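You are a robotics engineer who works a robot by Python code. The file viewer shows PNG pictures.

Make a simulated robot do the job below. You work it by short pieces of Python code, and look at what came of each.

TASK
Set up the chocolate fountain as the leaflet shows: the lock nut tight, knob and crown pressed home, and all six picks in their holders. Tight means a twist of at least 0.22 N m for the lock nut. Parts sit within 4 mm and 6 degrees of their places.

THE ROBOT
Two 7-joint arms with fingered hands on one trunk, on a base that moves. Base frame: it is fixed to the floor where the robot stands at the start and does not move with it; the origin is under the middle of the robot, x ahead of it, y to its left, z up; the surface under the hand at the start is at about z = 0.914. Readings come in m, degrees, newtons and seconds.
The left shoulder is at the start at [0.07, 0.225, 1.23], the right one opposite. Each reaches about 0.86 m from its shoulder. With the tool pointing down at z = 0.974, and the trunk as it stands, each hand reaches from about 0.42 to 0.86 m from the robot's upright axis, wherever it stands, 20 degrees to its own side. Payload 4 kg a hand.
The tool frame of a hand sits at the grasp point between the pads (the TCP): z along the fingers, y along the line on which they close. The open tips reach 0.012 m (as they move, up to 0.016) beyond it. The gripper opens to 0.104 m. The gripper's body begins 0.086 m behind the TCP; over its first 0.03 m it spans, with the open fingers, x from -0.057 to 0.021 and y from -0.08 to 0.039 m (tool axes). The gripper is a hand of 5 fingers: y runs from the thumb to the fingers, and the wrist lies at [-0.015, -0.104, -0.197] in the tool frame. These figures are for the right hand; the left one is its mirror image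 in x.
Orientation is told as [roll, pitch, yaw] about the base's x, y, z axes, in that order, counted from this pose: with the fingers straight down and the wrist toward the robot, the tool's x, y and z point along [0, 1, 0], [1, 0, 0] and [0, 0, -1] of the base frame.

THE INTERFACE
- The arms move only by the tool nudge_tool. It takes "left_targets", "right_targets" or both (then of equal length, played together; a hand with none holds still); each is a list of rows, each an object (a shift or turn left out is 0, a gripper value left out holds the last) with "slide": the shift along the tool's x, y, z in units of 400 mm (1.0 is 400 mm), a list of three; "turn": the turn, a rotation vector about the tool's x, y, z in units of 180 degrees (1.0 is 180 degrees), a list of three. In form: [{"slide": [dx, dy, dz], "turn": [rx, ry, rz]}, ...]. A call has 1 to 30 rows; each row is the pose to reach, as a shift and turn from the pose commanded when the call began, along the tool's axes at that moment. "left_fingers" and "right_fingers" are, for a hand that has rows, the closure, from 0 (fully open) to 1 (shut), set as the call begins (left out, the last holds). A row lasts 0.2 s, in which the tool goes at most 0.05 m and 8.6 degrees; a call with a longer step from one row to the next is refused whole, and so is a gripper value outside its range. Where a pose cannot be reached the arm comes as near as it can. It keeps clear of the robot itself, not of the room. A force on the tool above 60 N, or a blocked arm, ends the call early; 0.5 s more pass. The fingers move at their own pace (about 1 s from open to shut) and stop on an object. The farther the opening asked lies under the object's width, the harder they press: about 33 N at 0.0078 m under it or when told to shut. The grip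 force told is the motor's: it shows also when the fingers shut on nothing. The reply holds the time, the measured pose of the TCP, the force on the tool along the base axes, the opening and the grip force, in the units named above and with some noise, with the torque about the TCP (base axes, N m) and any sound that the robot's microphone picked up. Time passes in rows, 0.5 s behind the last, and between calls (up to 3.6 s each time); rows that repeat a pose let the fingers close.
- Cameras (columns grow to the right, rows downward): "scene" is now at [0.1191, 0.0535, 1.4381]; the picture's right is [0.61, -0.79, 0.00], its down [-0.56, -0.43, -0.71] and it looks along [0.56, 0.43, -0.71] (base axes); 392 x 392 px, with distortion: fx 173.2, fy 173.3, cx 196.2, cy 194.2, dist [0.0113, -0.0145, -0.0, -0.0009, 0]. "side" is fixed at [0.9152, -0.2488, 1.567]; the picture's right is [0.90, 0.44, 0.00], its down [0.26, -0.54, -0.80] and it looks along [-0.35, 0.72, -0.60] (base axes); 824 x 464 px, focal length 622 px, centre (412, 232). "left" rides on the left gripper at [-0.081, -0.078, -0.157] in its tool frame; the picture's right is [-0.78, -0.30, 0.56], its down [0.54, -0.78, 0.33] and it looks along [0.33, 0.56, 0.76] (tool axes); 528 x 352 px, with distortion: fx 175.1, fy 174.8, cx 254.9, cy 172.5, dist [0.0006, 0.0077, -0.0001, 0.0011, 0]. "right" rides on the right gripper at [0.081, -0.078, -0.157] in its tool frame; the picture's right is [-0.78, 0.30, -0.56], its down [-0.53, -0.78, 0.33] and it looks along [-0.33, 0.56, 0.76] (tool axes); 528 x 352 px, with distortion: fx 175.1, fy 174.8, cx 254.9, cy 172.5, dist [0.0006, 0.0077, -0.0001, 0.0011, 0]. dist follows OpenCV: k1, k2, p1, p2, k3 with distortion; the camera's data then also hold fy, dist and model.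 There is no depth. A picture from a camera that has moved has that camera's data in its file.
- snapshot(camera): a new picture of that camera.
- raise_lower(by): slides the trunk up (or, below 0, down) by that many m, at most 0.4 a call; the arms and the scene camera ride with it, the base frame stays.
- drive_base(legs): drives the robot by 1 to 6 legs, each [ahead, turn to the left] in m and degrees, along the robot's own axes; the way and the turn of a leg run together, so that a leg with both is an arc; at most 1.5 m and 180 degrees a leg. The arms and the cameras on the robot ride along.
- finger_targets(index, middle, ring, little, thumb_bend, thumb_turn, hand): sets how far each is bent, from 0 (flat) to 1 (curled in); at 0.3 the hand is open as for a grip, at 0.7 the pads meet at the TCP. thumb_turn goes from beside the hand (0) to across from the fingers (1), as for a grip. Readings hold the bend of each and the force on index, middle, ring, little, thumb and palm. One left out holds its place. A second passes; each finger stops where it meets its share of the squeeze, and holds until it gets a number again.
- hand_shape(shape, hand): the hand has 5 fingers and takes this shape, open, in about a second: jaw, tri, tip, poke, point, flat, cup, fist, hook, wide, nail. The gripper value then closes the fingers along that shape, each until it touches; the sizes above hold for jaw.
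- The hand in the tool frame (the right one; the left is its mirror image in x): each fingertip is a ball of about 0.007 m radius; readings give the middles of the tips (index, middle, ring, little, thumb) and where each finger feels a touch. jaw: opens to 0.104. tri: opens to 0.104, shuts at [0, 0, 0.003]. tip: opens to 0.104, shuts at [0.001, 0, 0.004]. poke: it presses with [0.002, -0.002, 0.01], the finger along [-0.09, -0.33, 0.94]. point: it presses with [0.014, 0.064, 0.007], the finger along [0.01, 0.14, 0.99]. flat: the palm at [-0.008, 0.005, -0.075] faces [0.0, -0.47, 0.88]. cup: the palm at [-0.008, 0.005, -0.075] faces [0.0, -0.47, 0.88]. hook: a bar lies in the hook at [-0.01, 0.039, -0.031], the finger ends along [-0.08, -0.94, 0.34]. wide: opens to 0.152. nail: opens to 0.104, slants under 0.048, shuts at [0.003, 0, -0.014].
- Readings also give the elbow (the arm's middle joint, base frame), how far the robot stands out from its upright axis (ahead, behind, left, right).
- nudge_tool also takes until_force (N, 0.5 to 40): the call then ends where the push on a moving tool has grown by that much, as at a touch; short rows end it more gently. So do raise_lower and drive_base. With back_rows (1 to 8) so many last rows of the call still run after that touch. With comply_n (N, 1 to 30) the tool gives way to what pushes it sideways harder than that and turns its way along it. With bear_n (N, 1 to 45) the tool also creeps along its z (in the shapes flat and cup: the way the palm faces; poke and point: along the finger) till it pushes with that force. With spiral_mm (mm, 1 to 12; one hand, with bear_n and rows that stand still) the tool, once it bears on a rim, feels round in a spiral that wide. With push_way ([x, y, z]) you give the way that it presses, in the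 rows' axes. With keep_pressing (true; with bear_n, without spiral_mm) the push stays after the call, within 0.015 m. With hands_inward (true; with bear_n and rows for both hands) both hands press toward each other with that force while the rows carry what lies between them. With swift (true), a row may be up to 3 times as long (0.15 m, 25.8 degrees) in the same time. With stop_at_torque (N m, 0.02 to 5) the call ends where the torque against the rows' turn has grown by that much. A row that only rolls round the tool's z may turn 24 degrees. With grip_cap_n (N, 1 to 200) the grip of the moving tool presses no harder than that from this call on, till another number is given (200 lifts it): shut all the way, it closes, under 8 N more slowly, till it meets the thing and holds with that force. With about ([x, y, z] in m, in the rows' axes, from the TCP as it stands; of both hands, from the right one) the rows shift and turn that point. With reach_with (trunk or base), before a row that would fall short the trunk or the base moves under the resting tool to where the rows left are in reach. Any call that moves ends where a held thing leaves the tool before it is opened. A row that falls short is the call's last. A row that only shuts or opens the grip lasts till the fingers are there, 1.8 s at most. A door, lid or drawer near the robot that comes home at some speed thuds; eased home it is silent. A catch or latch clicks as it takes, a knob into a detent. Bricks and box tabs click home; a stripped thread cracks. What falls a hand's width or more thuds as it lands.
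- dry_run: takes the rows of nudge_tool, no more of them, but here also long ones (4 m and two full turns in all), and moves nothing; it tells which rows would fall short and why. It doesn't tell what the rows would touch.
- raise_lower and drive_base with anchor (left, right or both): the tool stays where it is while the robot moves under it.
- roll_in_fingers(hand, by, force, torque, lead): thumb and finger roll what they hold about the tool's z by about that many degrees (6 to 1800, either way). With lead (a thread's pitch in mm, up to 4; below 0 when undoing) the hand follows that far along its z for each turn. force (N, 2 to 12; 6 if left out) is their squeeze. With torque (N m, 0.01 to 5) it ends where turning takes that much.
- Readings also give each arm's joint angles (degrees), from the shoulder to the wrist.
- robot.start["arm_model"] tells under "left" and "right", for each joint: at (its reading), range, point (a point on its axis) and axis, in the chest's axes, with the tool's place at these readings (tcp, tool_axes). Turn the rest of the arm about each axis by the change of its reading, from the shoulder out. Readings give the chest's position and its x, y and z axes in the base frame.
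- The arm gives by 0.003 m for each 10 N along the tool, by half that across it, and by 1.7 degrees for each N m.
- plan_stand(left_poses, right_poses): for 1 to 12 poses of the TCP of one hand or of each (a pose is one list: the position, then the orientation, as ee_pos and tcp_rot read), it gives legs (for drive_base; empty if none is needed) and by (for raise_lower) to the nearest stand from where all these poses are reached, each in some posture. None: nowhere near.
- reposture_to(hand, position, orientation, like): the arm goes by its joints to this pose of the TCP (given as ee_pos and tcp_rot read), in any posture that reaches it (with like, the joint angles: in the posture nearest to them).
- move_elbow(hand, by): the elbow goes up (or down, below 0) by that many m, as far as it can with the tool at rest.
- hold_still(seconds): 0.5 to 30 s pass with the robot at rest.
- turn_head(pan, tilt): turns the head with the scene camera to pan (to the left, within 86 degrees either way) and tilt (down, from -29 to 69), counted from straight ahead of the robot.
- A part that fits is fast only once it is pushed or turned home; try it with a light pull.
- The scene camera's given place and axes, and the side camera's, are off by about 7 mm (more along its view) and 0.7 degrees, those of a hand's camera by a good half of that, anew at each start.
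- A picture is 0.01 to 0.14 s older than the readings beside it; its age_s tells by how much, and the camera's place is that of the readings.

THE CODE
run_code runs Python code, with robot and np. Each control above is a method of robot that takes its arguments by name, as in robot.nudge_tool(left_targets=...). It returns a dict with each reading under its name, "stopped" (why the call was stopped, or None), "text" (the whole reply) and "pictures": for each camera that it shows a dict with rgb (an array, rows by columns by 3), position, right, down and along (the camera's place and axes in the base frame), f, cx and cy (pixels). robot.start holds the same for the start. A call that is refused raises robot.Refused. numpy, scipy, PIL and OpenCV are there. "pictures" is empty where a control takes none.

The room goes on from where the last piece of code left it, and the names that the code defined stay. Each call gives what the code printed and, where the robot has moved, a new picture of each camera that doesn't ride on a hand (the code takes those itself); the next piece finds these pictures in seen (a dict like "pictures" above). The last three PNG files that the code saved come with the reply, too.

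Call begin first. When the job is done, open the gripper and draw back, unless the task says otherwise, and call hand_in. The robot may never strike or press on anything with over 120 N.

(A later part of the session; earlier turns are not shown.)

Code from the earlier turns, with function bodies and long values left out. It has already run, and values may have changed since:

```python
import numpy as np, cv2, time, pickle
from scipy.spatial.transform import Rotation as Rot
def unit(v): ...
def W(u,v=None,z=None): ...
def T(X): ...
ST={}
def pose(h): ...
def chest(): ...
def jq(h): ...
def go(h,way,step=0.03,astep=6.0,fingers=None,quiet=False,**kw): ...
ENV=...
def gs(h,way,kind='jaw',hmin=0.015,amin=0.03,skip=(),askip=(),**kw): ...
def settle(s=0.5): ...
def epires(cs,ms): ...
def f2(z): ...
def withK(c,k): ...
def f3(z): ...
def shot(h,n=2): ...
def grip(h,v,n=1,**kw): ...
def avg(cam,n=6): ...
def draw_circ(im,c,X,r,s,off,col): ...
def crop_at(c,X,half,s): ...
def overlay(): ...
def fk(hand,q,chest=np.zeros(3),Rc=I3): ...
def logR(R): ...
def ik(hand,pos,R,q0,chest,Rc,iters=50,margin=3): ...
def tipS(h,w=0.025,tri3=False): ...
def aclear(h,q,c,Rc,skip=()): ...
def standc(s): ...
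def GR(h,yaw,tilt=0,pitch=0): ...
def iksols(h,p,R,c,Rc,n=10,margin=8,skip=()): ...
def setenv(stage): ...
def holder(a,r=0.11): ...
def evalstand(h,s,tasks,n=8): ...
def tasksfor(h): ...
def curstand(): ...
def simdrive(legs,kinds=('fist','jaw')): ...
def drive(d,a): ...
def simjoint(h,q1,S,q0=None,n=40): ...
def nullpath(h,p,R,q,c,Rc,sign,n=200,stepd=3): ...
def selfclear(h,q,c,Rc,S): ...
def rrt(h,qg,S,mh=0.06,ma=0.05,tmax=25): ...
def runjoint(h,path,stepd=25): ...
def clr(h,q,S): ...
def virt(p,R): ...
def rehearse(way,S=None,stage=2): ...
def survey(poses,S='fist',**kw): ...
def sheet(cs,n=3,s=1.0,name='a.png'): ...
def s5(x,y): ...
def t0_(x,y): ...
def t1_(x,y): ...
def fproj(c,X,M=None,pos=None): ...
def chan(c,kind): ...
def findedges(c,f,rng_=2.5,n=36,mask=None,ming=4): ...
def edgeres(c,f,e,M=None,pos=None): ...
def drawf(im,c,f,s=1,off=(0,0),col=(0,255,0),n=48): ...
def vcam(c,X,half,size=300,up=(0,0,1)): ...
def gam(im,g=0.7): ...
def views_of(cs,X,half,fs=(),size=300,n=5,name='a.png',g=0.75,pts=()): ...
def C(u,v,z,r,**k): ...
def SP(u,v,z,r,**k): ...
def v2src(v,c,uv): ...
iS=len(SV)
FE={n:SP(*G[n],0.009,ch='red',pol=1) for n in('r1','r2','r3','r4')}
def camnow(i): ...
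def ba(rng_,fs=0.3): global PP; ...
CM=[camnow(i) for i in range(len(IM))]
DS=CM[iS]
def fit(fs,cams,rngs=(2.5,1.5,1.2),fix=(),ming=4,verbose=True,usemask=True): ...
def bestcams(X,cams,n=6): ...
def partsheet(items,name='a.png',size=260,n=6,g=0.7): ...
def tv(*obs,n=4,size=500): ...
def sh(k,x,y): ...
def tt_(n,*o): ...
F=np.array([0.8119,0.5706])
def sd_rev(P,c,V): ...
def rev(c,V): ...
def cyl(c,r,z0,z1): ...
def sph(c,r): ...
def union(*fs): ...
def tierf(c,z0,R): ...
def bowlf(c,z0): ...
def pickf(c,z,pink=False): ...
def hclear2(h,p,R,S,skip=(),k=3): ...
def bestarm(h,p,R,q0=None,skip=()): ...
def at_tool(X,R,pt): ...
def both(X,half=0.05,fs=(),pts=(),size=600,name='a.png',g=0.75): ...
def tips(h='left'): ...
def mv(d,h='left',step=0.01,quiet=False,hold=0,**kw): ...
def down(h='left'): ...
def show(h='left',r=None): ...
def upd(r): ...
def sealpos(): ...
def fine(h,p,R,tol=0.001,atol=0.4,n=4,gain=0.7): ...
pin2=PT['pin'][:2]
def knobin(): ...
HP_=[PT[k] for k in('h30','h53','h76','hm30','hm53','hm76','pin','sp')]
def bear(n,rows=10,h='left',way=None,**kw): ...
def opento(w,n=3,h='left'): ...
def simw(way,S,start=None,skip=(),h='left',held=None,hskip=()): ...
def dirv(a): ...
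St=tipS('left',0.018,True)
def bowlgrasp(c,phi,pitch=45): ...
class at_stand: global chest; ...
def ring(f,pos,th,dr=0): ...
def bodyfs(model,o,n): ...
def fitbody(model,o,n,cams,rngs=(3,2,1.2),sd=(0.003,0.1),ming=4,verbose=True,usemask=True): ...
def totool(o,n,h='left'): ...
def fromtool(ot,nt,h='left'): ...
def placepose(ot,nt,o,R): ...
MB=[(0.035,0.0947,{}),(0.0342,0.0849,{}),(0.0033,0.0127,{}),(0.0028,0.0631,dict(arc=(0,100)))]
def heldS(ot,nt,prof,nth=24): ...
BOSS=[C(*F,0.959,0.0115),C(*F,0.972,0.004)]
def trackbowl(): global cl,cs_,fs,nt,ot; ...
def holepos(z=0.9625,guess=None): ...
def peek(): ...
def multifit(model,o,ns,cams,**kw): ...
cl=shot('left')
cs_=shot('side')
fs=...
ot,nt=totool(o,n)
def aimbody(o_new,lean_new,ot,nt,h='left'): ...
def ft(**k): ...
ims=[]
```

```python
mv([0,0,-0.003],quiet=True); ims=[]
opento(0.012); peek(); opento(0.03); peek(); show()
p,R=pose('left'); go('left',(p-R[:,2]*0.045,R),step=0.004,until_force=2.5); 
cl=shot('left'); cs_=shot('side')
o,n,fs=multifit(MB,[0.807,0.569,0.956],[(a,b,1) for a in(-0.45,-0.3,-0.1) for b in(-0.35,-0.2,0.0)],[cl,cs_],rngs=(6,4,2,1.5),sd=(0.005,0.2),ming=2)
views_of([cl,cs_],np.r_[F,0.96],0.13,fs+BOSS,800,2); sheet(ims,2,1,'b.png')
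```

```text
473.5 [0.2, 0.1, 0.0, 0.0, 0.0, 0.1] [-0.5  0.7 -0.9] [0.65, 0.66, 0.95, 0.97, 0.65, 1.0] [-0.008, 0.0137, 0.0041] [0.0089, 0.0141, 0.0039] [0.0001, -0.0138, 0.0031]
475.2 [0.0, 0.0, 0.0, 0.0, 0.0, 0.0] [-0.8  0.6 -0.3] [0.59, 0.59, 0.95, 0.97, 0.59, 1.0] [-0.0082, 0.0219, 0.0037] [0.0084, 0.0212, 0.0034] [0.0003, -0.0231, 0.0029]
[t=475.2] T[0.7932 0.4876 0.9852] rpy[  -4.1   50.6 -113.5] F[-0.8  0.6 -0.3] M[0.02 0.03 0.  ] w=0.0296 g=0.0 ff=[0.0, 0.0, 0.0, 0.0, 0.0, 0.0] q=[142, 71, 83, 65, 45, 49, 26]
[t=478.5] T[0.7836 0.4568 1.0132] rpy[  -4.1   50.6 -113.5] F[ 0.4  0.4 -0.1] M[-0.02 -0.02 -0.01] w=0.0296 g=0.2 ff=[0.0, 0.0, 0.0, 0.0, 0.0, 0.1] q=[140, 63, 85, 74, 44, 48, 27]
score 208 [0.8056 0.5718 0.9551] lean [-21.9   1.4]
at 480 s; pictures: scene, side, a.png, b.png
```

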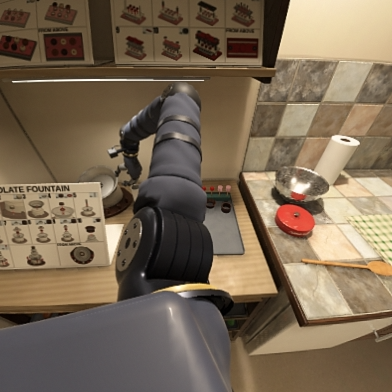

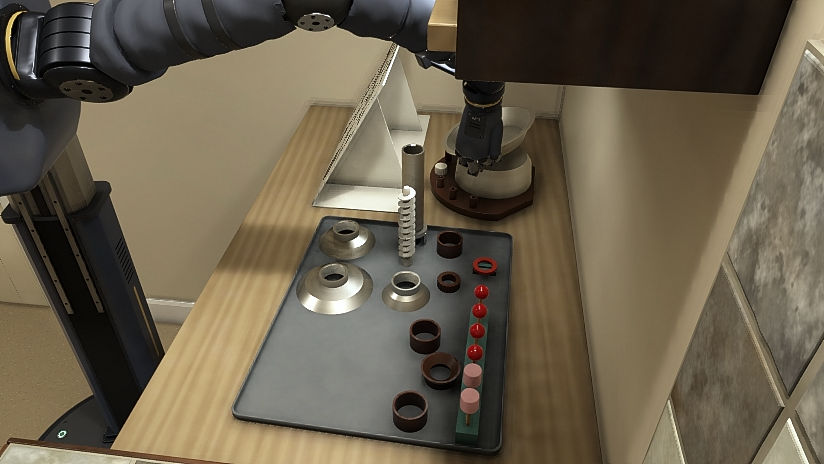

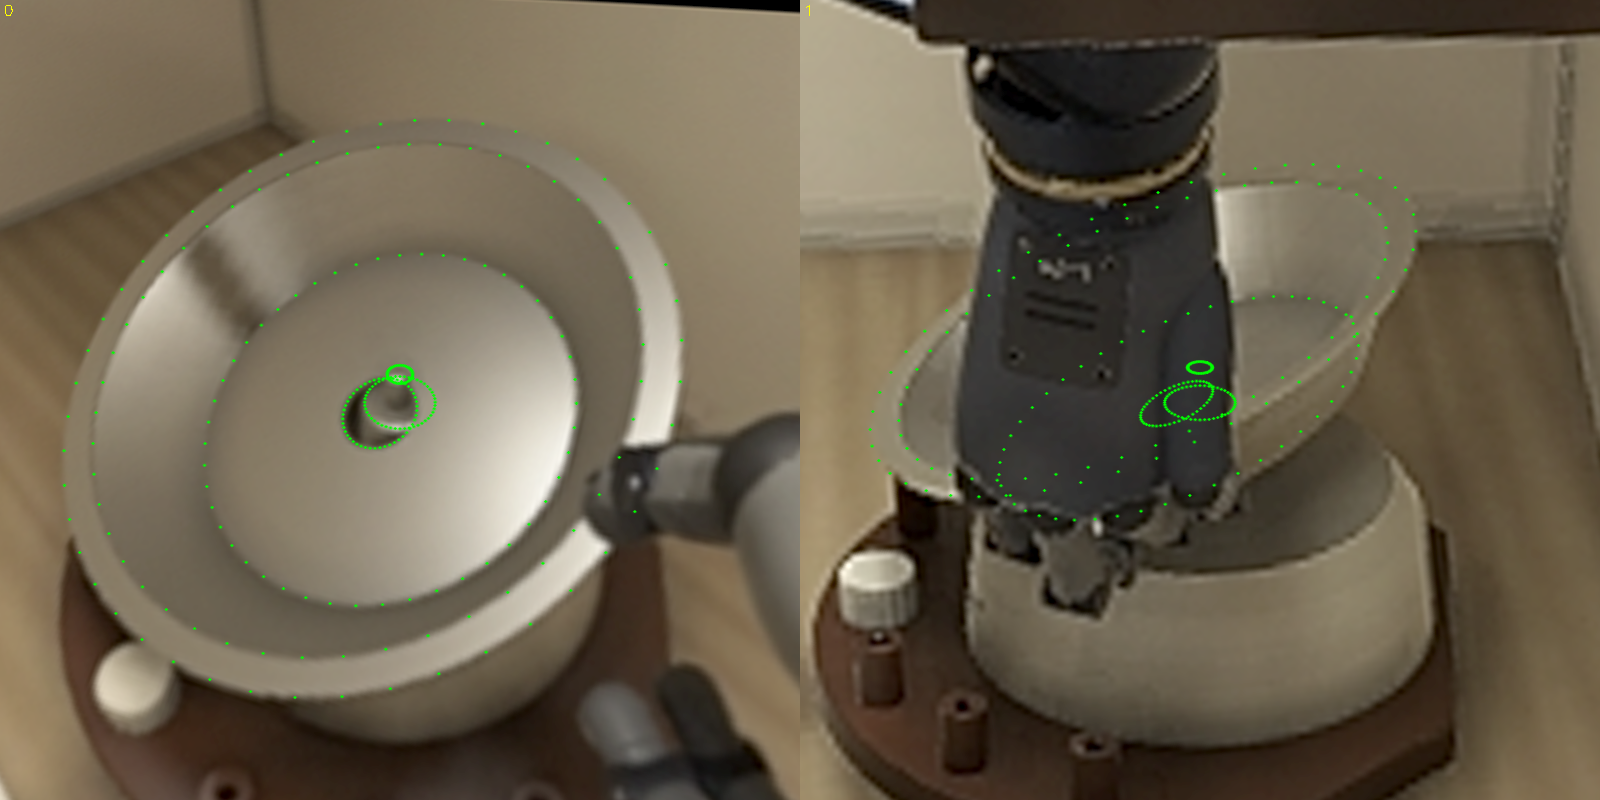

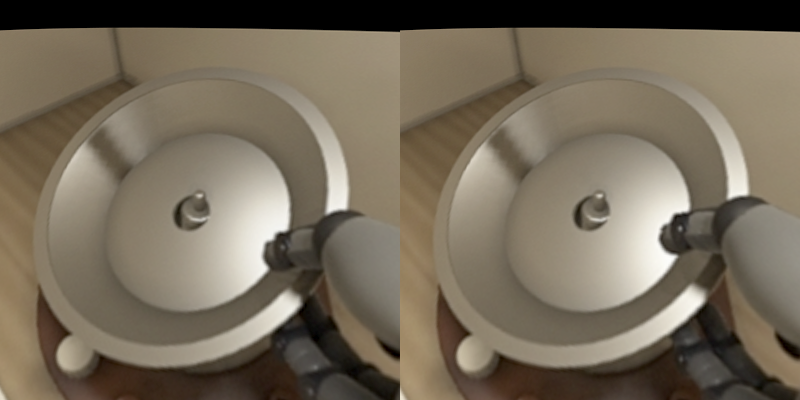

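```python
def tiltedbowl(o,n):
    n=unit(n); o=np.array(o)
    def f(P):
        h=(P-o)@n; r=np.linalg.norm((P-o)-h[...,None]*n,axis=-1); return bowlf((0,0),0)(np.stack([r,0*r,h],-1))
    return f
ENV['bowl']=tiltedbowl(o,n); ob,nb=o.copy(),n.copy()
ph=188; rad=dirv(ph); rr=unit(rad-nb*(rad@nb)); Pp=ob+rr*0.079+nb*0.023; print(Pp)
S=tipS('left',0.036)
for pit in(35,40,45):
    Rb=GR('left',ph,0,pit); print(pit,hclear2('left',W(Pp),Rb,S),hclear2('left',W(Pp)-Rb[:,2]*0.035,Rb,S),bestarm('left',W(Pp),Rb),bestarm('left',W(Pp)-Rb[:,2]*0.035,Rb))
Rb=GR('left',ph,0,38)
simw([(W(0.76,0.47,1.04),GR('left',225,0,38)),(W(0.715,0.55,1.02),Rb),(W(Pp)-Rb[:,2]*0.035,Rb),(W(Pp),Rb)],S)
```

```text
[0.7245 0.5598 0.9476]
35 [(5.3, 'bowl', 33), (20.5, 'dome', 57), (31.0, 'knob', 28)] [(12.8, 'bowl', 28), (25.2, 'leaflet', 2), (53.1, 'dome', 57)] ((0.0513, 'leaflet', 14), array([166.,  86.,  39.,  66.,  73.,  70., -63.]), np.float64(0.0)) ((0.0588, 'leaflet', 17), array([167.,  80.,  40.,  73.,  70.,  69., -67.]), np.float64(0.0))
40 [(4.6, 'bowl', 33), (22.4, 'dome', 57), (29.5, 'knob', 28)] [(9.6, 'leaflet', 2), (12.9, 'bowl', 28), (54.4, 'dome', 57)] ((0.038, 'leaflet', 17), array([166.,  84.,  42.,  71.,  77.,  65., -69.]), np.float64(0.0)) ((0.042, 'leaflet', 17), array([167.,  78.,  42.,  78.,  75.,  64., -73.]), np.float64(0.0))
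45 [(4.2, 'bowl', 33), (17.1, 'leaflet', 1), (23.4, 'dome', 28)] [(-4.8, 'leaflet', 2), (13.3, 'bowl', 28), (54.0, 'holders', 28)] ((0.0201, 'leaflet', 17), array([167.,  82.,  43.,  76.,  82.,  61., -75.]), np.float64(0.0001)) ((0.0257, 'leaflet', 17), array([167.,  77.,  43.,  83.,  81.,  61., -80.]), np.float64(0.0001))
[0.76 0.47 1.04] hand (0.0268, 'bowl', 28) arm (0.0448, 'shelf') obj (9,) err 0.0 [161, 61, 65, 76, 48, 61, -9] min|q6| 50
[0.715 0.55  1.02 ] hand (0.0371, 'leaflet', 4) arm (0.0483, 'shelf') obj (9,) err 0.0002 [167, 73, 41, 76, 67, 69, -67] min|q6| 59
[0.703 0.557 0.975] hand (0.0129, 'bowl', 28) arm (0.0486, 'leaflet') obj (9,) err 0.0002 [167, 79, 41, 76, 72, 66, -70] min|q6| 66
[0.725 0.56  0.948] hand (0.0048, 'bowl', 33) arm (0.044, 'leaflet') obj (9,) err 0.0 [167, 84, 40, 69, 75, 67, -66] min|q6| 66
at 480 s; pictures: none, as the robot has not moved
```

```python
def simanchor(a):
    s=curstand(); q=jq('left'); p,R=pose('left'); w=(9,)
    for t in np.linspace(0,a,12):
        c,Rc=standc(s+[0,0,t,0]); q,e=ik('left',p,R,q,c,Rc); w=min(w,aclear('left',q,c,Rc))
    return w,q.round(),e
go('left',(W(0.775,0.44,1.025),None),step=0.01); settle()
print(simanchor(22))
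r=upd(robot.drive_base(legs=[[0,22]],anchor='left')); show(); print(curstand())
upd(robot.hand_shape(shape='tip',hand='left')); opento(0.036,4); settle()
simw([(W(0.76,0.47,1.04),GR('left',225,0,38)),(W(0.715,0.55,1.02),Rb),(W(Pp)-Rb[:,2]*0.035,Rb),(W(Pp),Rb)],S)
```

```text
[t=480.6] T[0.7736 0.4393 1.025 ] rpy[  -4.1   50.7 -113.5] F[-0.1 -0.2  0.3] M[0.02 0.02 0.03] w=0.0296 g=0.2 ff=[0.0, 0.1, 0.0, 0.1, 0.0, 0.1] q=[140, 59, 86, 78, 44, 48, 26]
((0.048, 'shelf', 11), array([122.,  33., 116.,  82.,  37.,  46.,  39.]), np.float64(4.664356568977476e-06))
[t=485.0] T[0.7746 0.4378 1.0245] rpy[  -4.5   50.6 -113.8] F[-0.5 -0.2  0.4] M[ 0.02 -0.01  0.  ] w=0.0296 g=0.0 ff=[0.0, 0.0, 0.1, 0.0, 0.1, 0.1] q=[121, 33, 116, 82, 38, 47, 39]
[  0.0329   0.2224 -57.4      1.2591]
[0.76 0.47 1.04] hand (0.0367, 'tube', 21) arm (0.0418, 'shelf') obj (9,) err 0.0 [143, 41, 109, 84, 30, 50, 8] min|q6| 46
[0.715 0.55  1.02 ] hand (0.0371, 'leaflet', 4) arm (0.0457, 'shelf') obj (9,) err 0.0 [165, 49, 94, 89, 18, 42, -36] min|q6| 42
[0.703 0.557 0.975] hand (0.0129, 'bowl', 28) arm (0.0486, 'leaflet') obj (9,) err 0.0002 [166, 54, 94, 90, 19, 36, -38] min|q6| 36
[0.725 0.56  0.948] hand (0.0048, 'bowl', 33) arm (0.0447, 'leaflet') obj (9,) err 0.0 [164, 60, 97, 84, 18, 36, -35] min|q6| 36
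at 489 s; pictures: scene, side
```

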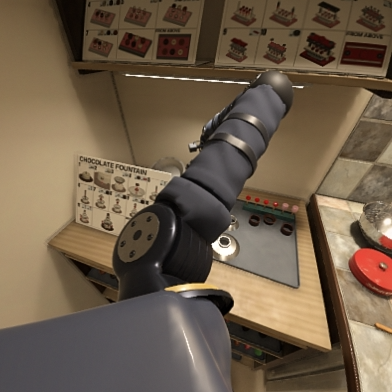

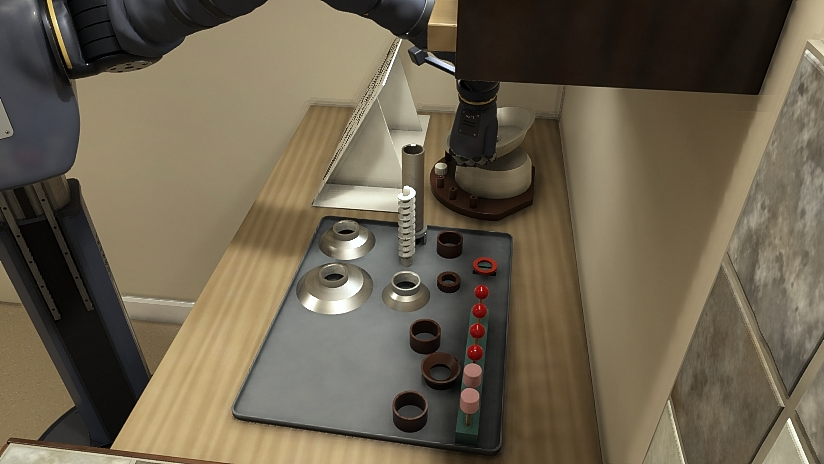

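```python
gs('left',[(W(0.76,0.47,1.04),GR('left',225,0,38)),(W(0.715,0.55,1.02),Rb)],S,step=0.015,astep=4); settle()
gs('left',(W(Pp)-Rb[:,2]*0.035,Rb),S,step=0.008,hmin=0.008); print(fine('left',W(Pp)-Rb[:,2]*0.033,Rb,n=2))
cl=shot('left'); cs_=shot('side'); o,n,fs=fitbody(MB,ob,nb,[cl,cs_],ming=2)
views_of([cl,cs_],np.r_[F-[0.04,0],0.96],0.12,fs+BOSS+[SP(*t,0.007) for t in tips()[[0,4]]],750,2)
```

```text
[t=493.1] T[0.7148 0.5502 1.0198] rpy[   0.3   37.9 -171.6] F[-0.6 -0.4 -0.1] M[ 0.    0.   -0.03] w=0.0332 g=0.0 ff=[0.1, 0.0, 0.0, 0.1, 0.0, 0.0] q=[158, 49, 94, 89, 28, 44, -42]
   sim ((0.0367, 'tube', 21), (0.0418, 'shelf', 13), np.float64(0.0), array([165.,  49.,  94.,  89.,  18.,  42., -36.])) now arm (0.0832, 'shelf', 12)
[t=495.2] T[0.7033 0.5566 0.9748] rpy[   0.2   37.9 -172. ] F[ 0.6 -0.2  0.2] M[ 0.04  0.03 -0.01] w=0.0332 g=0.0 ff=[0.1, 0.1, 0.0, 0.0, 0.0, 0.1] q=[153, 53, 96, 90, 36, 40, -50]
   sim ((0.0129, 'bowl', 28), (0.0486, 'leaflet', 17), np.float64(0.0002), array([159.,  54.,  95.,  90.,  29.,  37., -45.])) now arm (0.0503, 'leaflet', 17)
[ 1.03 -0.4   0.54]
body [0.8058 0.5694 0.9568] lean deg (u,v) [-21.9   2.3] n 289 med 0.17
at 499 s; pictures: scene, side, a.png
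```

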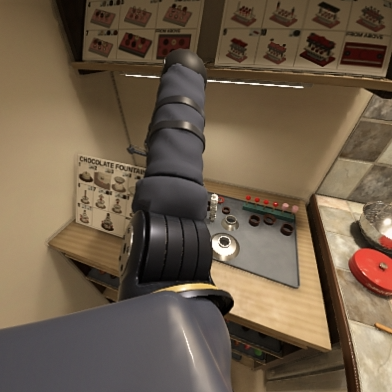

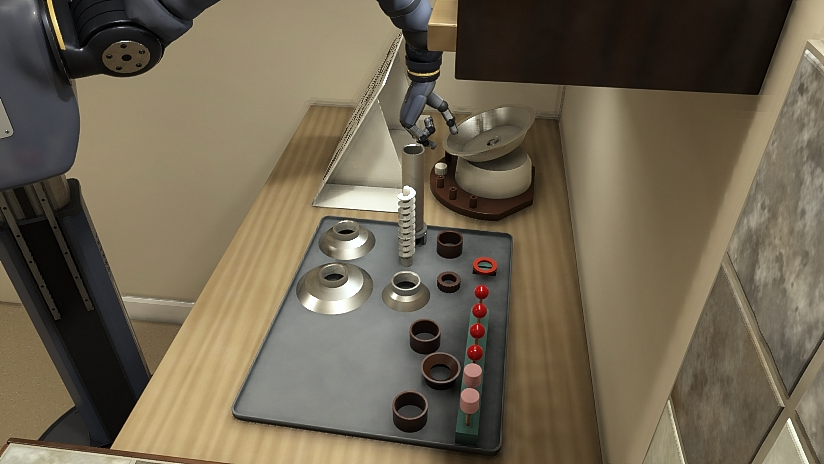

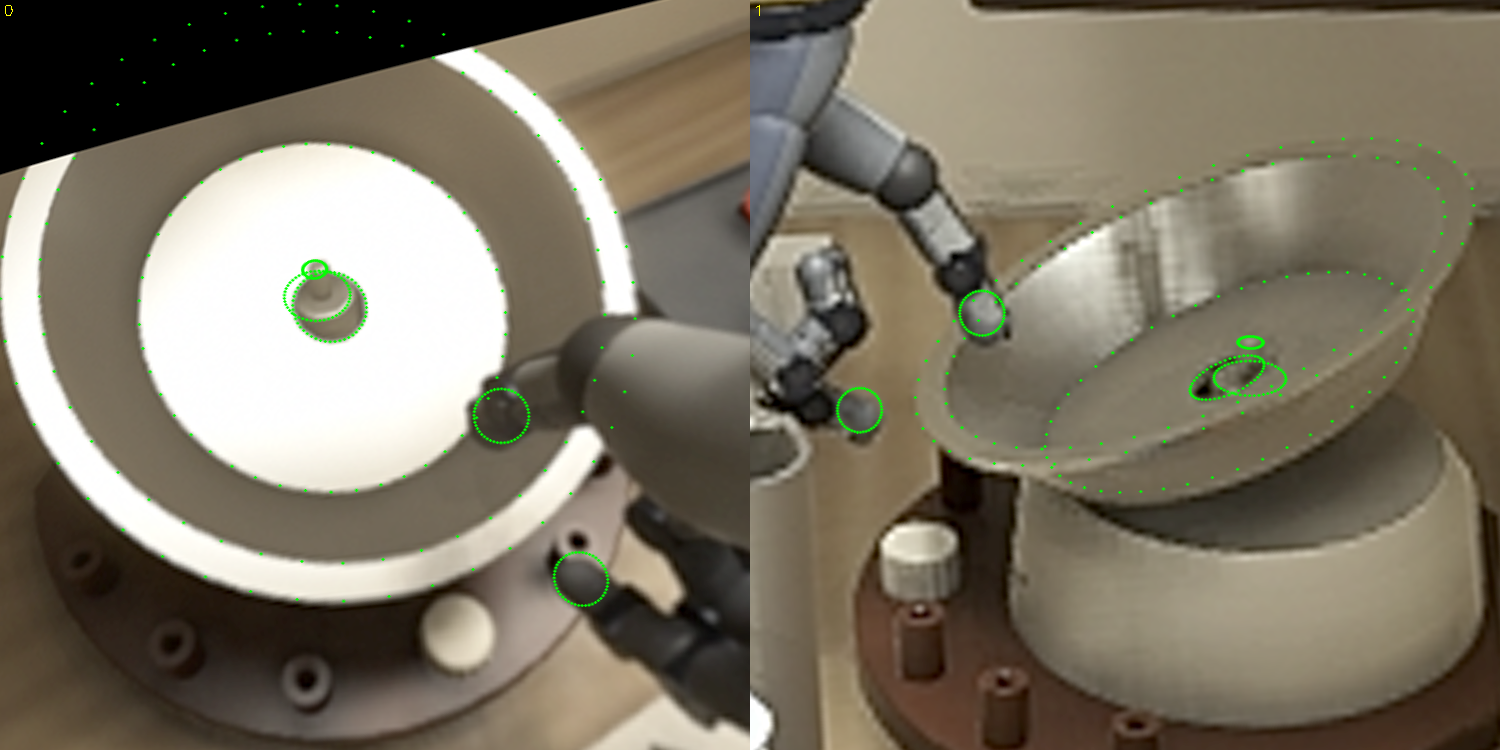

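```python
ob=(ob+o)/2; nb=unit(nb+n); rr=unit(rad-nb*(rad@nb)); Pp=ob+rr*0.0785+nb*0.0225
go('left',(W(Pp),Rb),step=0.004,until_force=2.5); settle()
grip('left',1.0,5,grip_cap_n=14); show(); print(ST['left_fingertips'])
cl=shot('left'); cs_=shot('side'); o,n,fs=fitbody(MB,ob,nb,[cl,cs_],ming=2,rngs=(5,3,1.5)); ot,nt=totool(o,n)
views_of([cl,cs_],np.r_[F-[0.03,0],0.96],0.11,fs+BOSS+[SP(*t,0.007) for t in tips()[[0,4]]],750,2)
```

```text
[t=501.0] T[0.7253 0.5594 0.9496] rpy[   0.3   38.3 -171.5] F[ 0.3  0.6 -0.7] M[ 0.   -0.02 -0.04] w=0.0332 g=0.0 ff=[0.1, 0.0, 0.1, 0.1, 0.0, 0.0] q=[150, 58, 101, 84, 36, 40, -47]
[t=503.8] T[0.7252 0.5595 0.9508] rpy[   0.3   38.7 -171.3] F[1.6 0.7 2.3] M[-0.04 -0.24  0.09] w=0.0035 g=13.6 ff=[12.3, 0.0, 0.1, 0.0, 15.5, 0.0] q=[150, 58, 100, 84, 36, 39, -47]
   >> ['left_touch: [[-0.0112, 0.0084, -0.0162], -, -, -, [-0.0041, -0.006, 0.0039]]']
[[-0.0092, 0.002, 0.003], [0.0091, -0.004, -0.0574], [0.0236, -0.0062, -0.0645], [0.036, -0.0076, -0.0692], [-0.003, -0.0111, 0.0028]]
body [0.8056 0.5692 0.9564] lean deg (u,v) [-19.9  -1.1] n 288 med 0.19
at 505 s; pictures: scene, side, a.png
```

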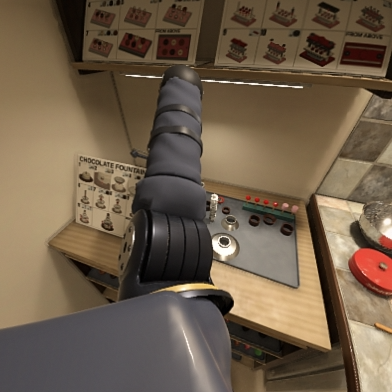

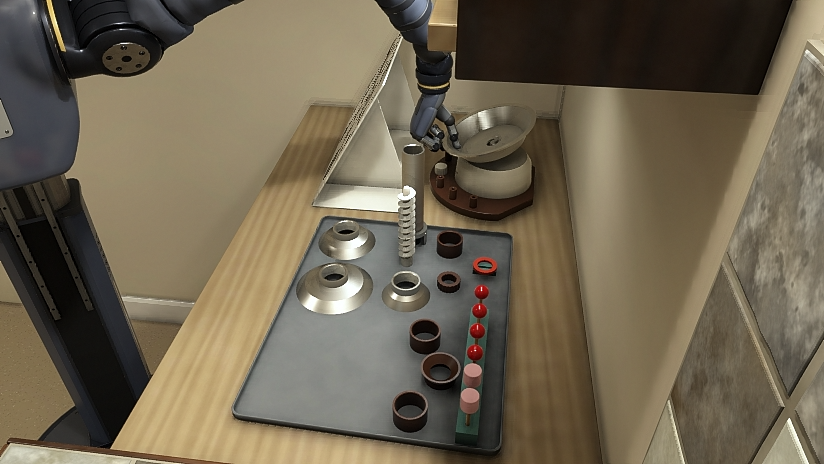

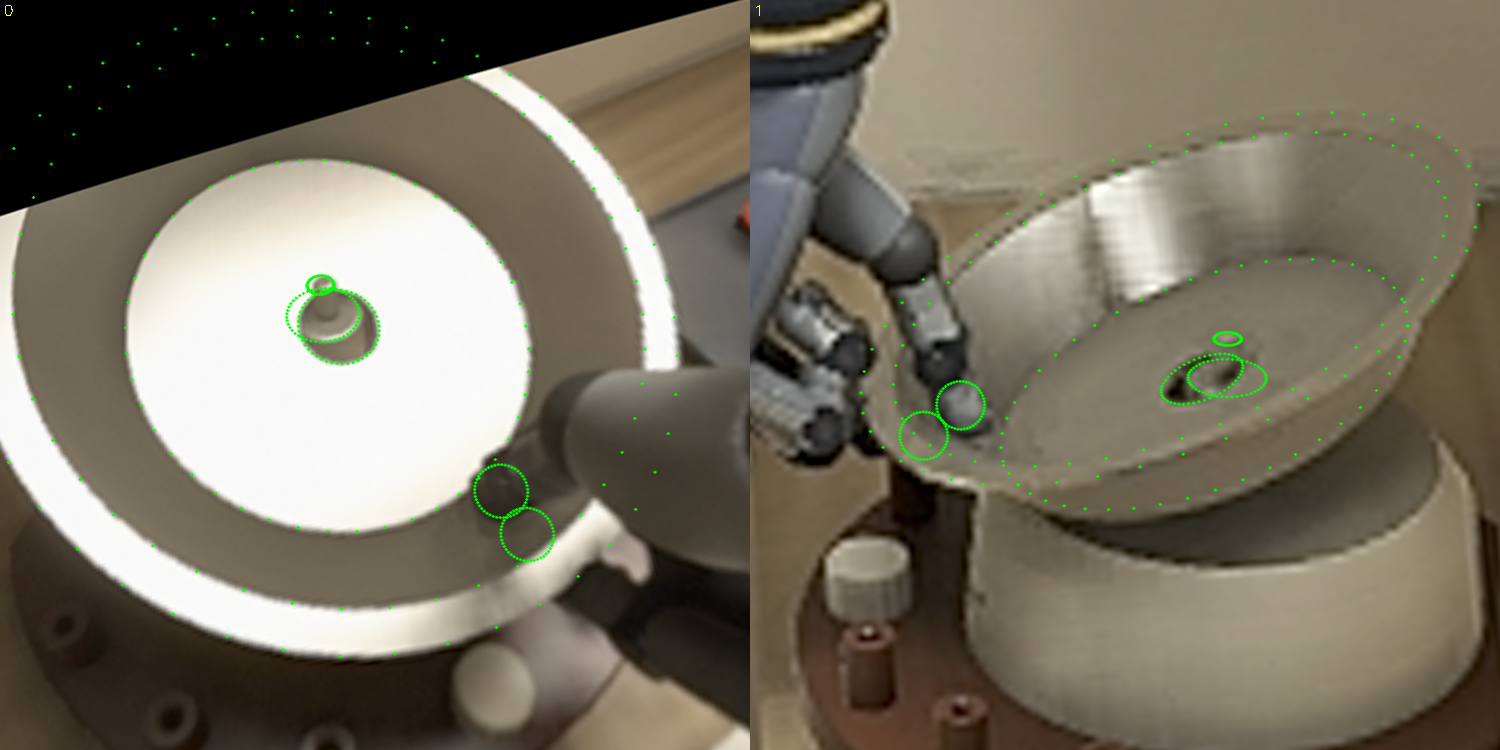

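```python
ims=[]
def tb():
    global o,n,fs,cl,cs_
    cl=shot('left',1); cs_=shot('side',1); o,n,fs=fitbody(MB,o,n,[cl,cs_],ming=2,rngs=(6,4,2,1.5),sd=(0.006,0.2))
    for c in(cl,cs_):
        v=vcam(c,W(np.r_[F-[0.01,0],0.955]),0.1,400); im=gam(v['rgb'])
        for f in fs[2:3]+BOSS: drawf(im,v,f)
        ims.append(im)
mv([0.004,0.001,0.004],step=0.001,until_force=5); tb()
mv([0.003,0.0007,0.004],step=0.001,until_force=5); tb()
sheet(ims,4)
```

```text
[t=506.2] T[0.727  0.5599 0.9536] rpy[   0.6   38.6 -171.5] F[-0.1  0.   3. ] M[ 0.02 -0.23 -0.04] w=0.0018 g=14.5 ff=[12.5, 0.0, 0.1, 0.0, 13.9, 0.1] q=[150, 58, 100, 83, 36, 40, -47]
   >> ['left_touch: [[-0.003, 0.0103, -0.0174], -, -, -, [-0.0018, -0.0042, 0.0039]]']
body [0.8079 0.5691 0.9571] lean deg (u,v) [-17.9   0.3] n 285 med 0.21
[t=508.5] T[0.7322 0.5607 0.955 ] rpy[   0.5   38.6 -171.6] F[ 3.7 -0.   0.7] M[-0.01  0.   -0.01] w=0.0014 g=14.1 ff=[8.8, 0.1, 0.0, 0.1, 13.1, 0.1] q=[149, 58, 100, 82, 35, 41, -46]
   >> ['left_touch: [[-0.0009, -0.0009, 0.0028], -, -, -, [-0.003, -0.0036, 0.0026]]', "stopped in row 4 (left hand): the force on the tool changed by as much as was asked; the commanded pose now lies on the row's line, as far along as the tool got"]
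body [0.8093 0.5685 0.9537] lean deg (u,v) [-19.8   6.4] n 179 med 0.77
at 509 s; pictures: scene, side, a.png
```

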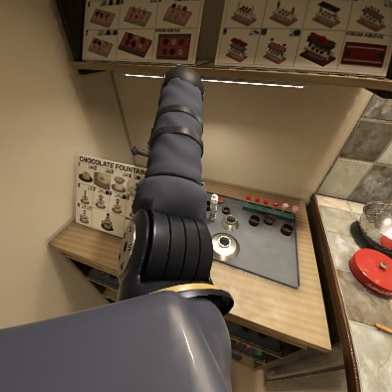

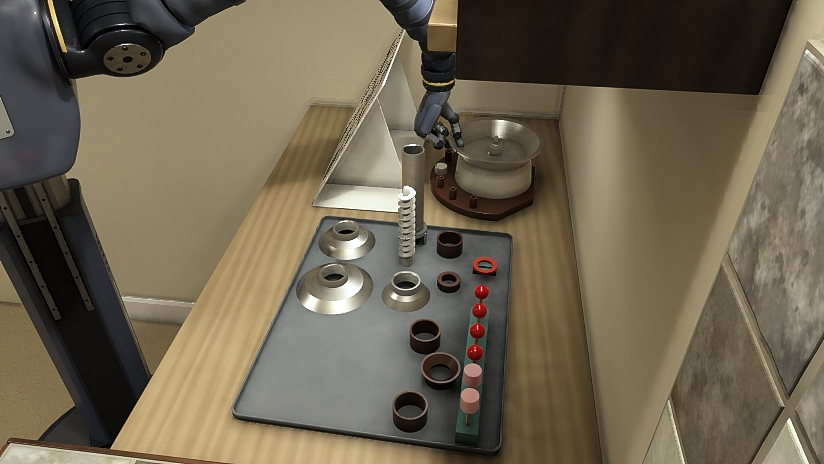

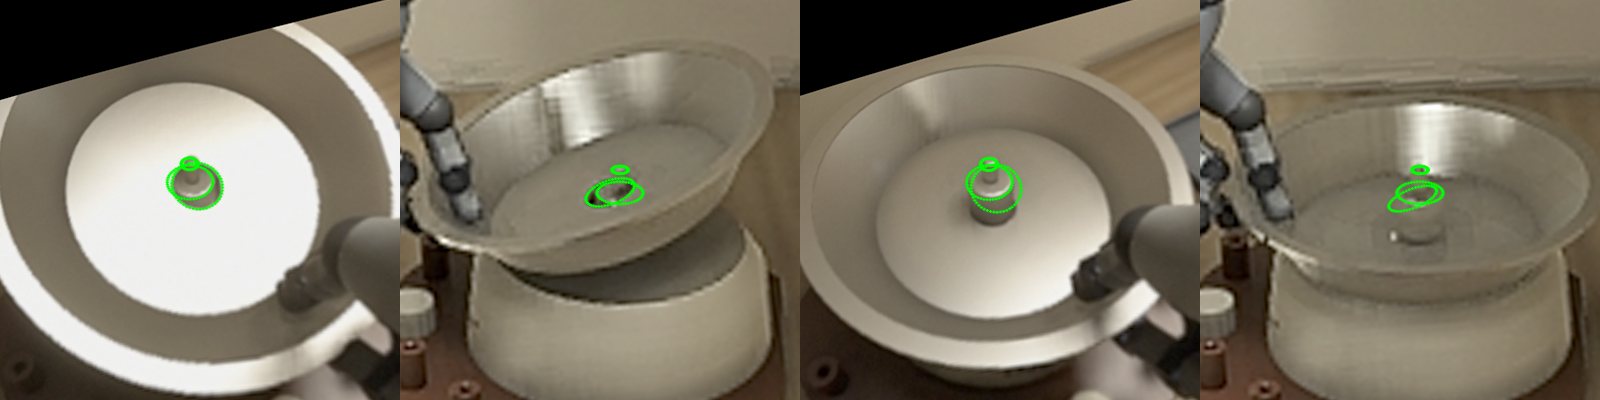

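```python
opento(0.03); show(); p,R=pose('left'); go('left',[(p-R[:,2]*0.03,R),(p-R[:,2]*0.03+[0,0,0.05],R)],step=0.006,until_force=3)
ENV['bowl']=bowlf(F,0.9315)
gs('left',[(W(0.745,0.55,1.06),GR('left',150,0,20)),(W(0.76,0.57,1.07),GR('left',100,5,5))],S,step=0.015,astep=4,hmin=0.012)
cl=shot('left'); cs_=shot('side'); o,n,fs=fitbody(MB,np.r_[F,0.9315],[0,0,1],[cl,cs_],ming=2,rngs=(4,2,1.2))
HPk=HP_[:6]+[np.r_[pin2,0.893]]
views_of([cl,cs_],np.r_[F,0.93],0.14,fs+BOSS,750,2,pts=HPk)
```

```text
[t=512.1] T[0.7326 0.5605 0.9559] rpy[   0.5   38.  -171.7] F[ 0.4 -0.1  0.1] M[-0.01 -0.01  0.01] w=0.0319 g=0.0 ff=[0.1, 0.1, 0.1, 0.0, 0.0, 0.0] q=[149, 58, 101, 82, 35, 42, -46]
[t=515.8] T[0.7113 0.5576 1.029 ] rpy[   0.5   38.  -171.7] F[-0.8 -0.1  0.5] M[0.04 0.02 0.  ] w=0.0319 g=0.1 ff=[0.1, 0.0, 0.1, 0.1, 0.0, 0.0] q=[153, 48, 92, 89, 36, 48, -48]
NOT MOVED ((0.0357, 'leaflet', 5), (0.0267, 'shelf', 13), np.float64(0.0), array([143.,  45., 102.,  79.,  -4.,  40., -95.]))
Traceback (most recent call last):
  File "code96", line 4, in <module>
    gs('left',[(W(0.745,0.55,1.06),GR('left',150,0,20)),(W(0.76,0.57,1.07),GR('left',100,5,5))],S,step=0.015,astep=4,hmin=0.012)
    ~~^^^^^^^^^^^^^^^^^^^^^^^^^^^^^^^^^^^^^^^^^^^^^^^^^^^^^^^^^^^^^^^^^^^^^^^^^^^^^^^^^^^^^^^^^^^^^^^^^^^^^^^^^^^^^^^^^^^^^^^^^^
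RuntimeError: unsafe path
at 516 s; pictures: scene, side
```

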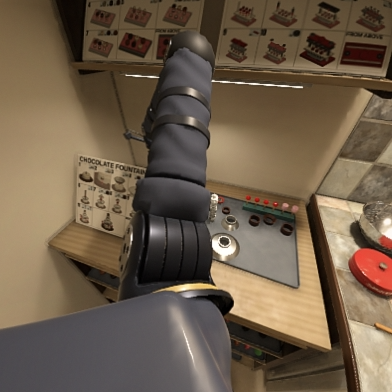

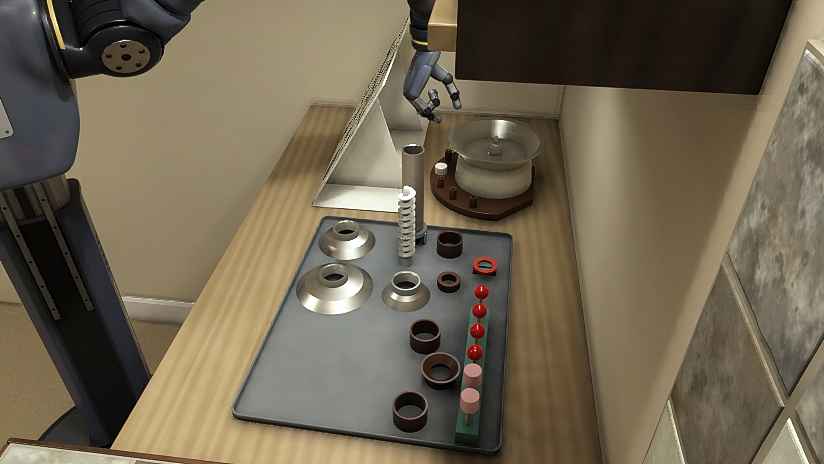

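```python
gs('left',[(W(0.735,0.545,1.03),GR('left',150,0,15)),(W(0.76,0.53,1.03),GR('left',105,5,0))],S,step=0.015,astep=4,hmin=0.012); settle()
print(T(ST['left_elbow']))
r=upd(robot.move_elbow(hand='left',by=-0.05)); show(); print(T(ST['left_elbow']),aclear('left',jq('left'),*chest()))
cl=shot('left'); cs_=shot('side'); o,n,fs=fitbody(MB,np.r_[F,0.9315],[0,0,1],[cl,cs_],ming=2,rngs=(4,2,1.2))
HPk=HP_[:6]+[np.r_[pin2,0.893]]
views_of([cl,cs_],np.r_[F,0.93],0.14,fs+BOSS,750,2,pts=HPk)
```

```text
[t=521.0] T[0.761  0.5301 1.029 ] rpy[ -4.7   0.  105.2] F[0.1 1.  0.5] M[ 0.01 -0.   -0.01] w=0.0319 g=0.1 ff=[0.1, 0.0, 0.0, 0.1, 0.1, 0.1] q=[129, 42, 112, 80, -5, 42, -82]
   sim ((0.0358, 'leaflet', 5), (0.0418, 'shelf', 11), np.float64(0.0), array([129.,  42., 113.,  80.,  -6.,  41., -81.])) now arm (0.0535, 'shelf', 11)
[0.5619 0.2575 1.3993]
[t=522.7] T[0.7609 0.5305 1.0293] rpy[ -4.7   0.  105.3] F[ 0.2 -0.3  0.1] M[0.01 0.03 0.01] w=0.0319 g=0.2 ff=[0.1, 0.0, 0.0, 0.1, 0.1, 0.0] q=[113, 38, 107, 80, 25, 44, -101]
[0.5723 0.2083 1.3527] (0.0671, 'shelf', 10)
body [0.8098 0.5702 0.9329] lean deg (u,v) [ 0.6 -0. ] n 299 med 0.24
at 524 s; pictures: scene, side, a.png
```

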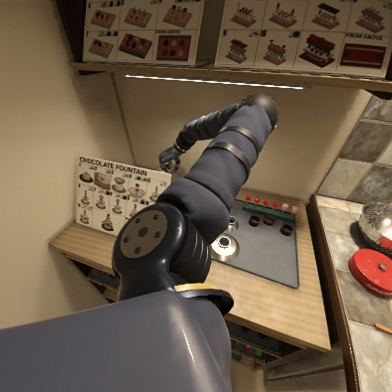

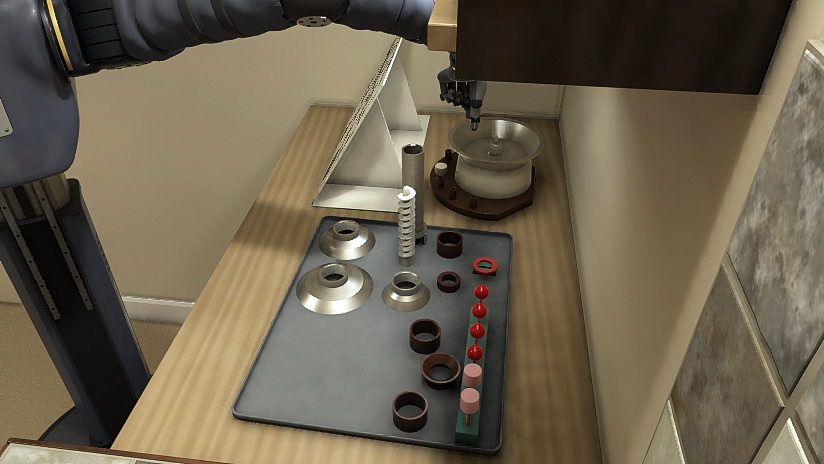

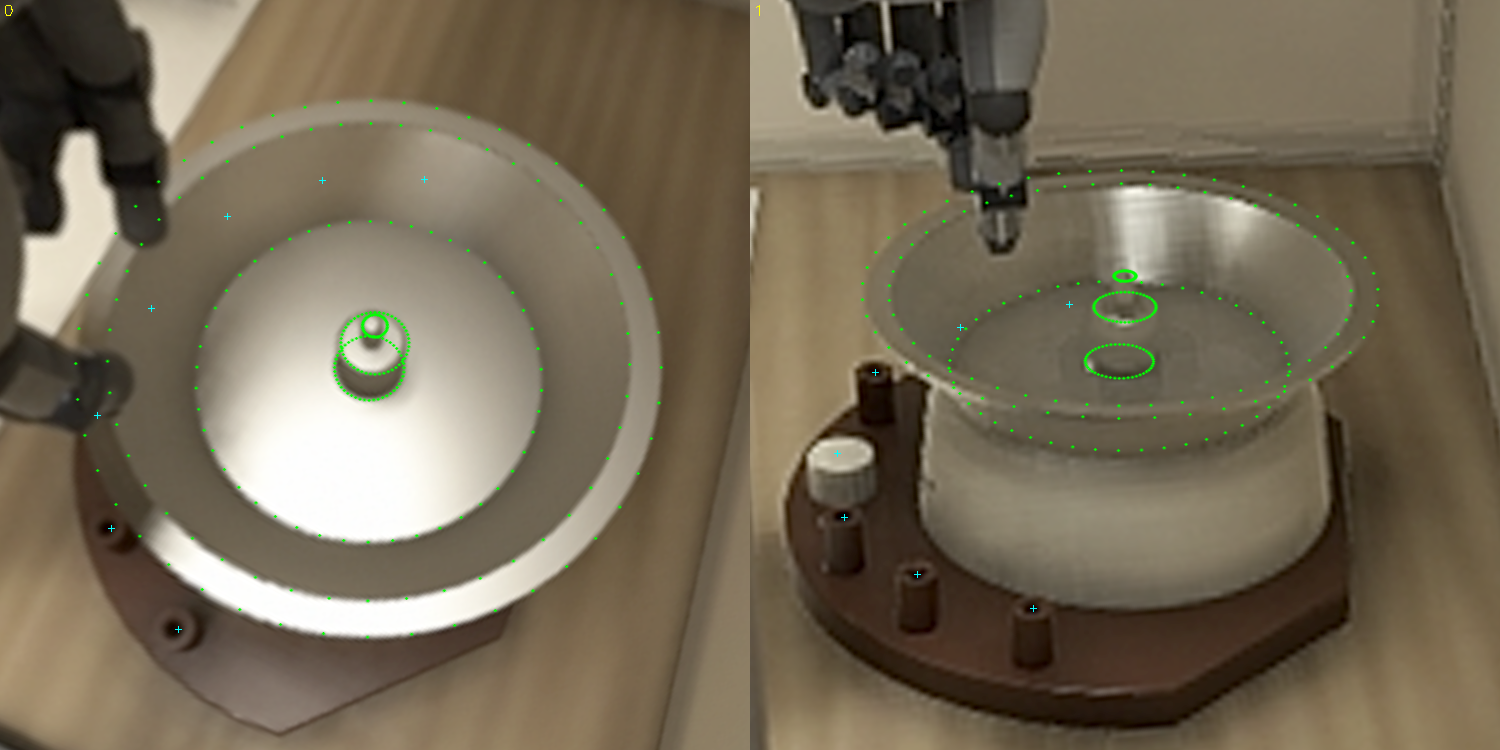

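```python
S=tipS('left',0.052); Rs=GR('left',90,0); sp_=FE['seal']['x'][:2].copy()
print(hclear2('left',W(np.r_[sp_,0.880]),Rs,S,skip=('seal','table'),k=4))
opento(0.052)
gs('left',[(W(0.80,0.40,1.02),GR('left',95,0)),(W(np.r_[sp_,0.99]),Rs),(W(np.r_[sp_,0.915]),Rs)],S,step=0.02,hmin=0.012); print(fine('left',W(np.r_[sp_,0.91]),Rs,n=2))
cl=shot('left'); cs_=shot('side')
SE=[C(*sp_,0.879,0.0203,ch='red',pol=1,arc=(0,80)),C(*sp_,0.875,0.0203,ch='red',pol=1,arc=(100,180)),C(*sp_,0.879,0.0125,ch='red',pol=-1,arc=(100,180)),C(*sp_,0.875,0.0125,ch='red',pol=-1,arc=(0,80))]
fit(SE,[CM[i] for i in(0,1,4,5,6,7,11,iS,iS+1)],rngs=(1.5,1.0)); SE2=[C(*f['x'],**{k:v for k,v in f.items() if k not in('x','k')}) for f in SE]
fit(SE2,[cl],rngs=(2.5,1.0),fix=[(k,j) for k in range(4) for j in(2,3)])
views_of([cl,cs_,DS],np.r_[sp_,0.88],0.045,SE2,550,3)
```

```text
[(5.5, 'tray', 28), (20.3, 'sA', 39), (32.9, 'nut', 56), (56.2, 'back', 13)]
[t=528.9] T[0.8053 0.2914 0.9141] rpy[-0.6  0.  90.2] F[ 0.4 -0.4  0.3] M[-0.04 -0.01 -0.01] w=0.0502 g=0.0 ff=[0.1, 0.0, 0.0, 0.0, 0.0, 0.0] q=[93, 20, 124, 66, 27, 52, -87]
   sim ((0.0273, 'seal', 28), (0.0673, 'shelf', 10), np.float64(0.0), array([ 93.,  20., 125.,  66.,  27.,  52., -87.])) now arm (0.1273, 'r1', 17)
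[-0.27 -0.33  0.8 ]
[[0.8047, 0.2905, 0.8782, 0.0202], [0.8047, 0.2905, 0.8768, 0.0204], [0.8047, 0.2905, 0.8777, 0.0124], [0.8047, 0.2905, 0.8762, 0.0124]] n 747 med 0.11
[[0.8051, 0.2914, 0.8782, 0.0202], [0.8051, 0.2914, 0.8768, 0.0204], [0.8051, 0.2914, 0.8777, 0.0124], [0.8051, 0.2914, 0.8762, 0.0124]] n 86 med 0.17
at 533 s; pictures: scene, side, a.png
```

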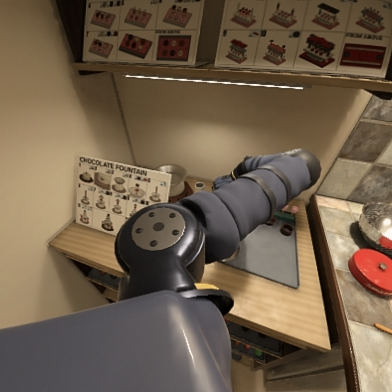

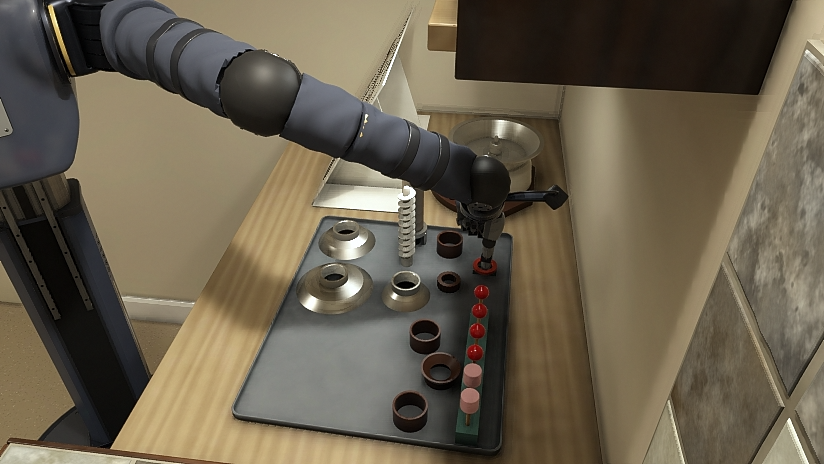

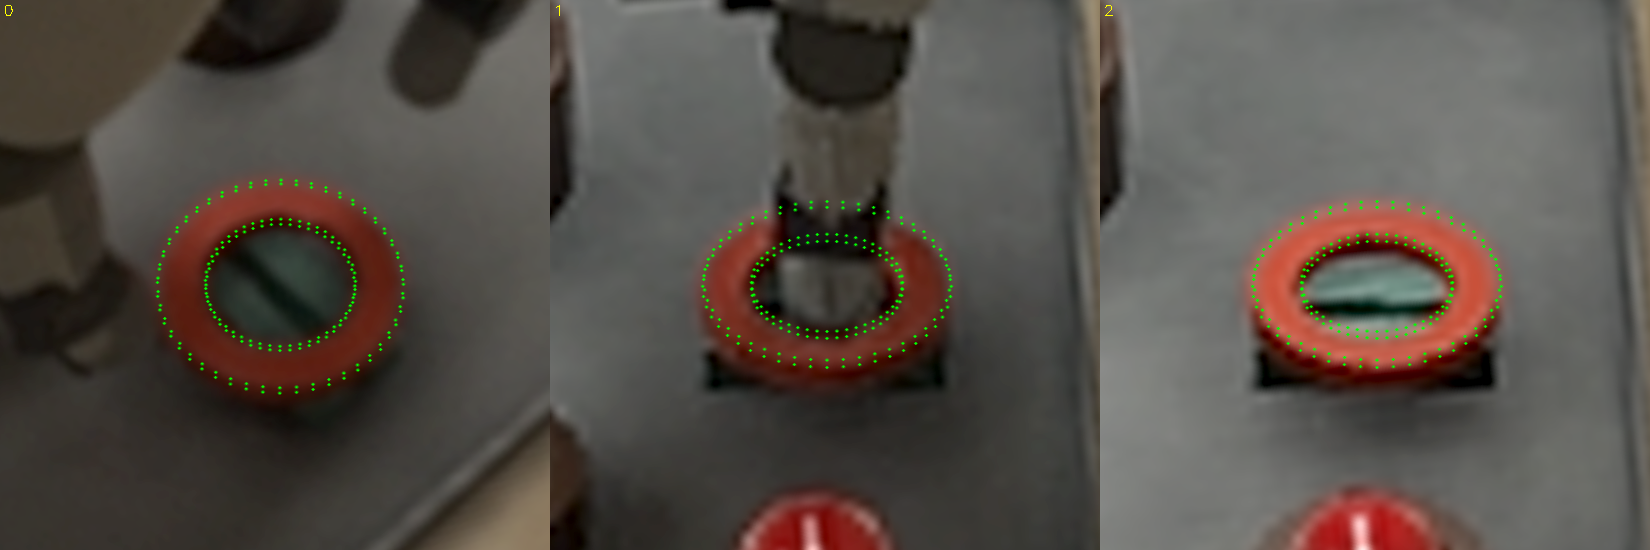

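```python
sp_=np.array([0.8049,0.2908])
go('left',(W(np.r_[sp_,0.8795]),Rs),step=0.004,until_force=3); print(fine('left',W(np.r_[sp_,0.8795]),Rs,n=2))
grip('left',1.0,5,grip_cap_n=12); show()
MS=[(0.004,0.0203,dict(ch='red',pol=1)),(0.004,0.0124,dict(ch='red',pol=-1))]
ot,nt=totool(np.r_[sp_,0.8738],[0,0,1])
mv([0,0,0.03],step=0.005); ENV.pop('seal')
cl=shot('left'); cs_=shot('side'); o,n,fs=fitbody(MS,*fromtool(ot,nt),[cl,cs_],sd=(0.002,0.1)); ot,nt=totool(o,n); print(ot,nt)
views_of([cl,cs_],o,0.04,fs,600,2)
```

```text
[t=534.5] T[0.8044 0.2898 0.8797] rpy[ 0.   0.1 90. ] F[-0.3  0.5  0.3] M[-0.01  0.   -0.02] w=0.0502 g=0.1 ff=[0.0, 0.0, 0.1, 0.0, 0.0, 0.0] q=[88, 21, 127, 63, 28, 52, -85]
[-0.57  1.03  0.4 ]
[t=538.6] T[0.8044 0.2919 0.8799] rpy[ 0.   0.1 90. ] F[-0.3 -0.1  0.2] M[ 0.   -0.05  0.  ] w=0.0354 g=11.5 ff=[10.6, 0.0, 0.0, 0.0, 10.6, 0.0] q=[88, 21, 127, 63, 28, 52, -85]
   >> ['left_touch: [[-0.001, 0.0197, 0.0038], -, -, -, [0.0011, -0.0202, 0.0025]]']
[t=540.3] T[0.8037 0.2912 0.9098] rpy[ 0.   0.1 90. ] F[0.4 0.3 0.2] M[-0.    0.02  0.03] w=0.0354 g=12.2 ff=[10.7, 0.1, 0.0, 0.0, 10.5, 0.1] q=[92, 20, 125, 66, 27, 52, -87]
   >> ['left_touch: [[-0.001, 0.0205, 0.0037], -, -, -, [0.0006, -0.0197, 0.0029]]']
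body [0.8047 0.2909 0.9021] lean deg (u,v) [ 0.6 -4.6] n 135 med 0.31
[-0.001  -0.0002  0.0073] [-0.0107 -0.0822 -0.9966]
at 541 s; pictures: scene, side, a.png
```

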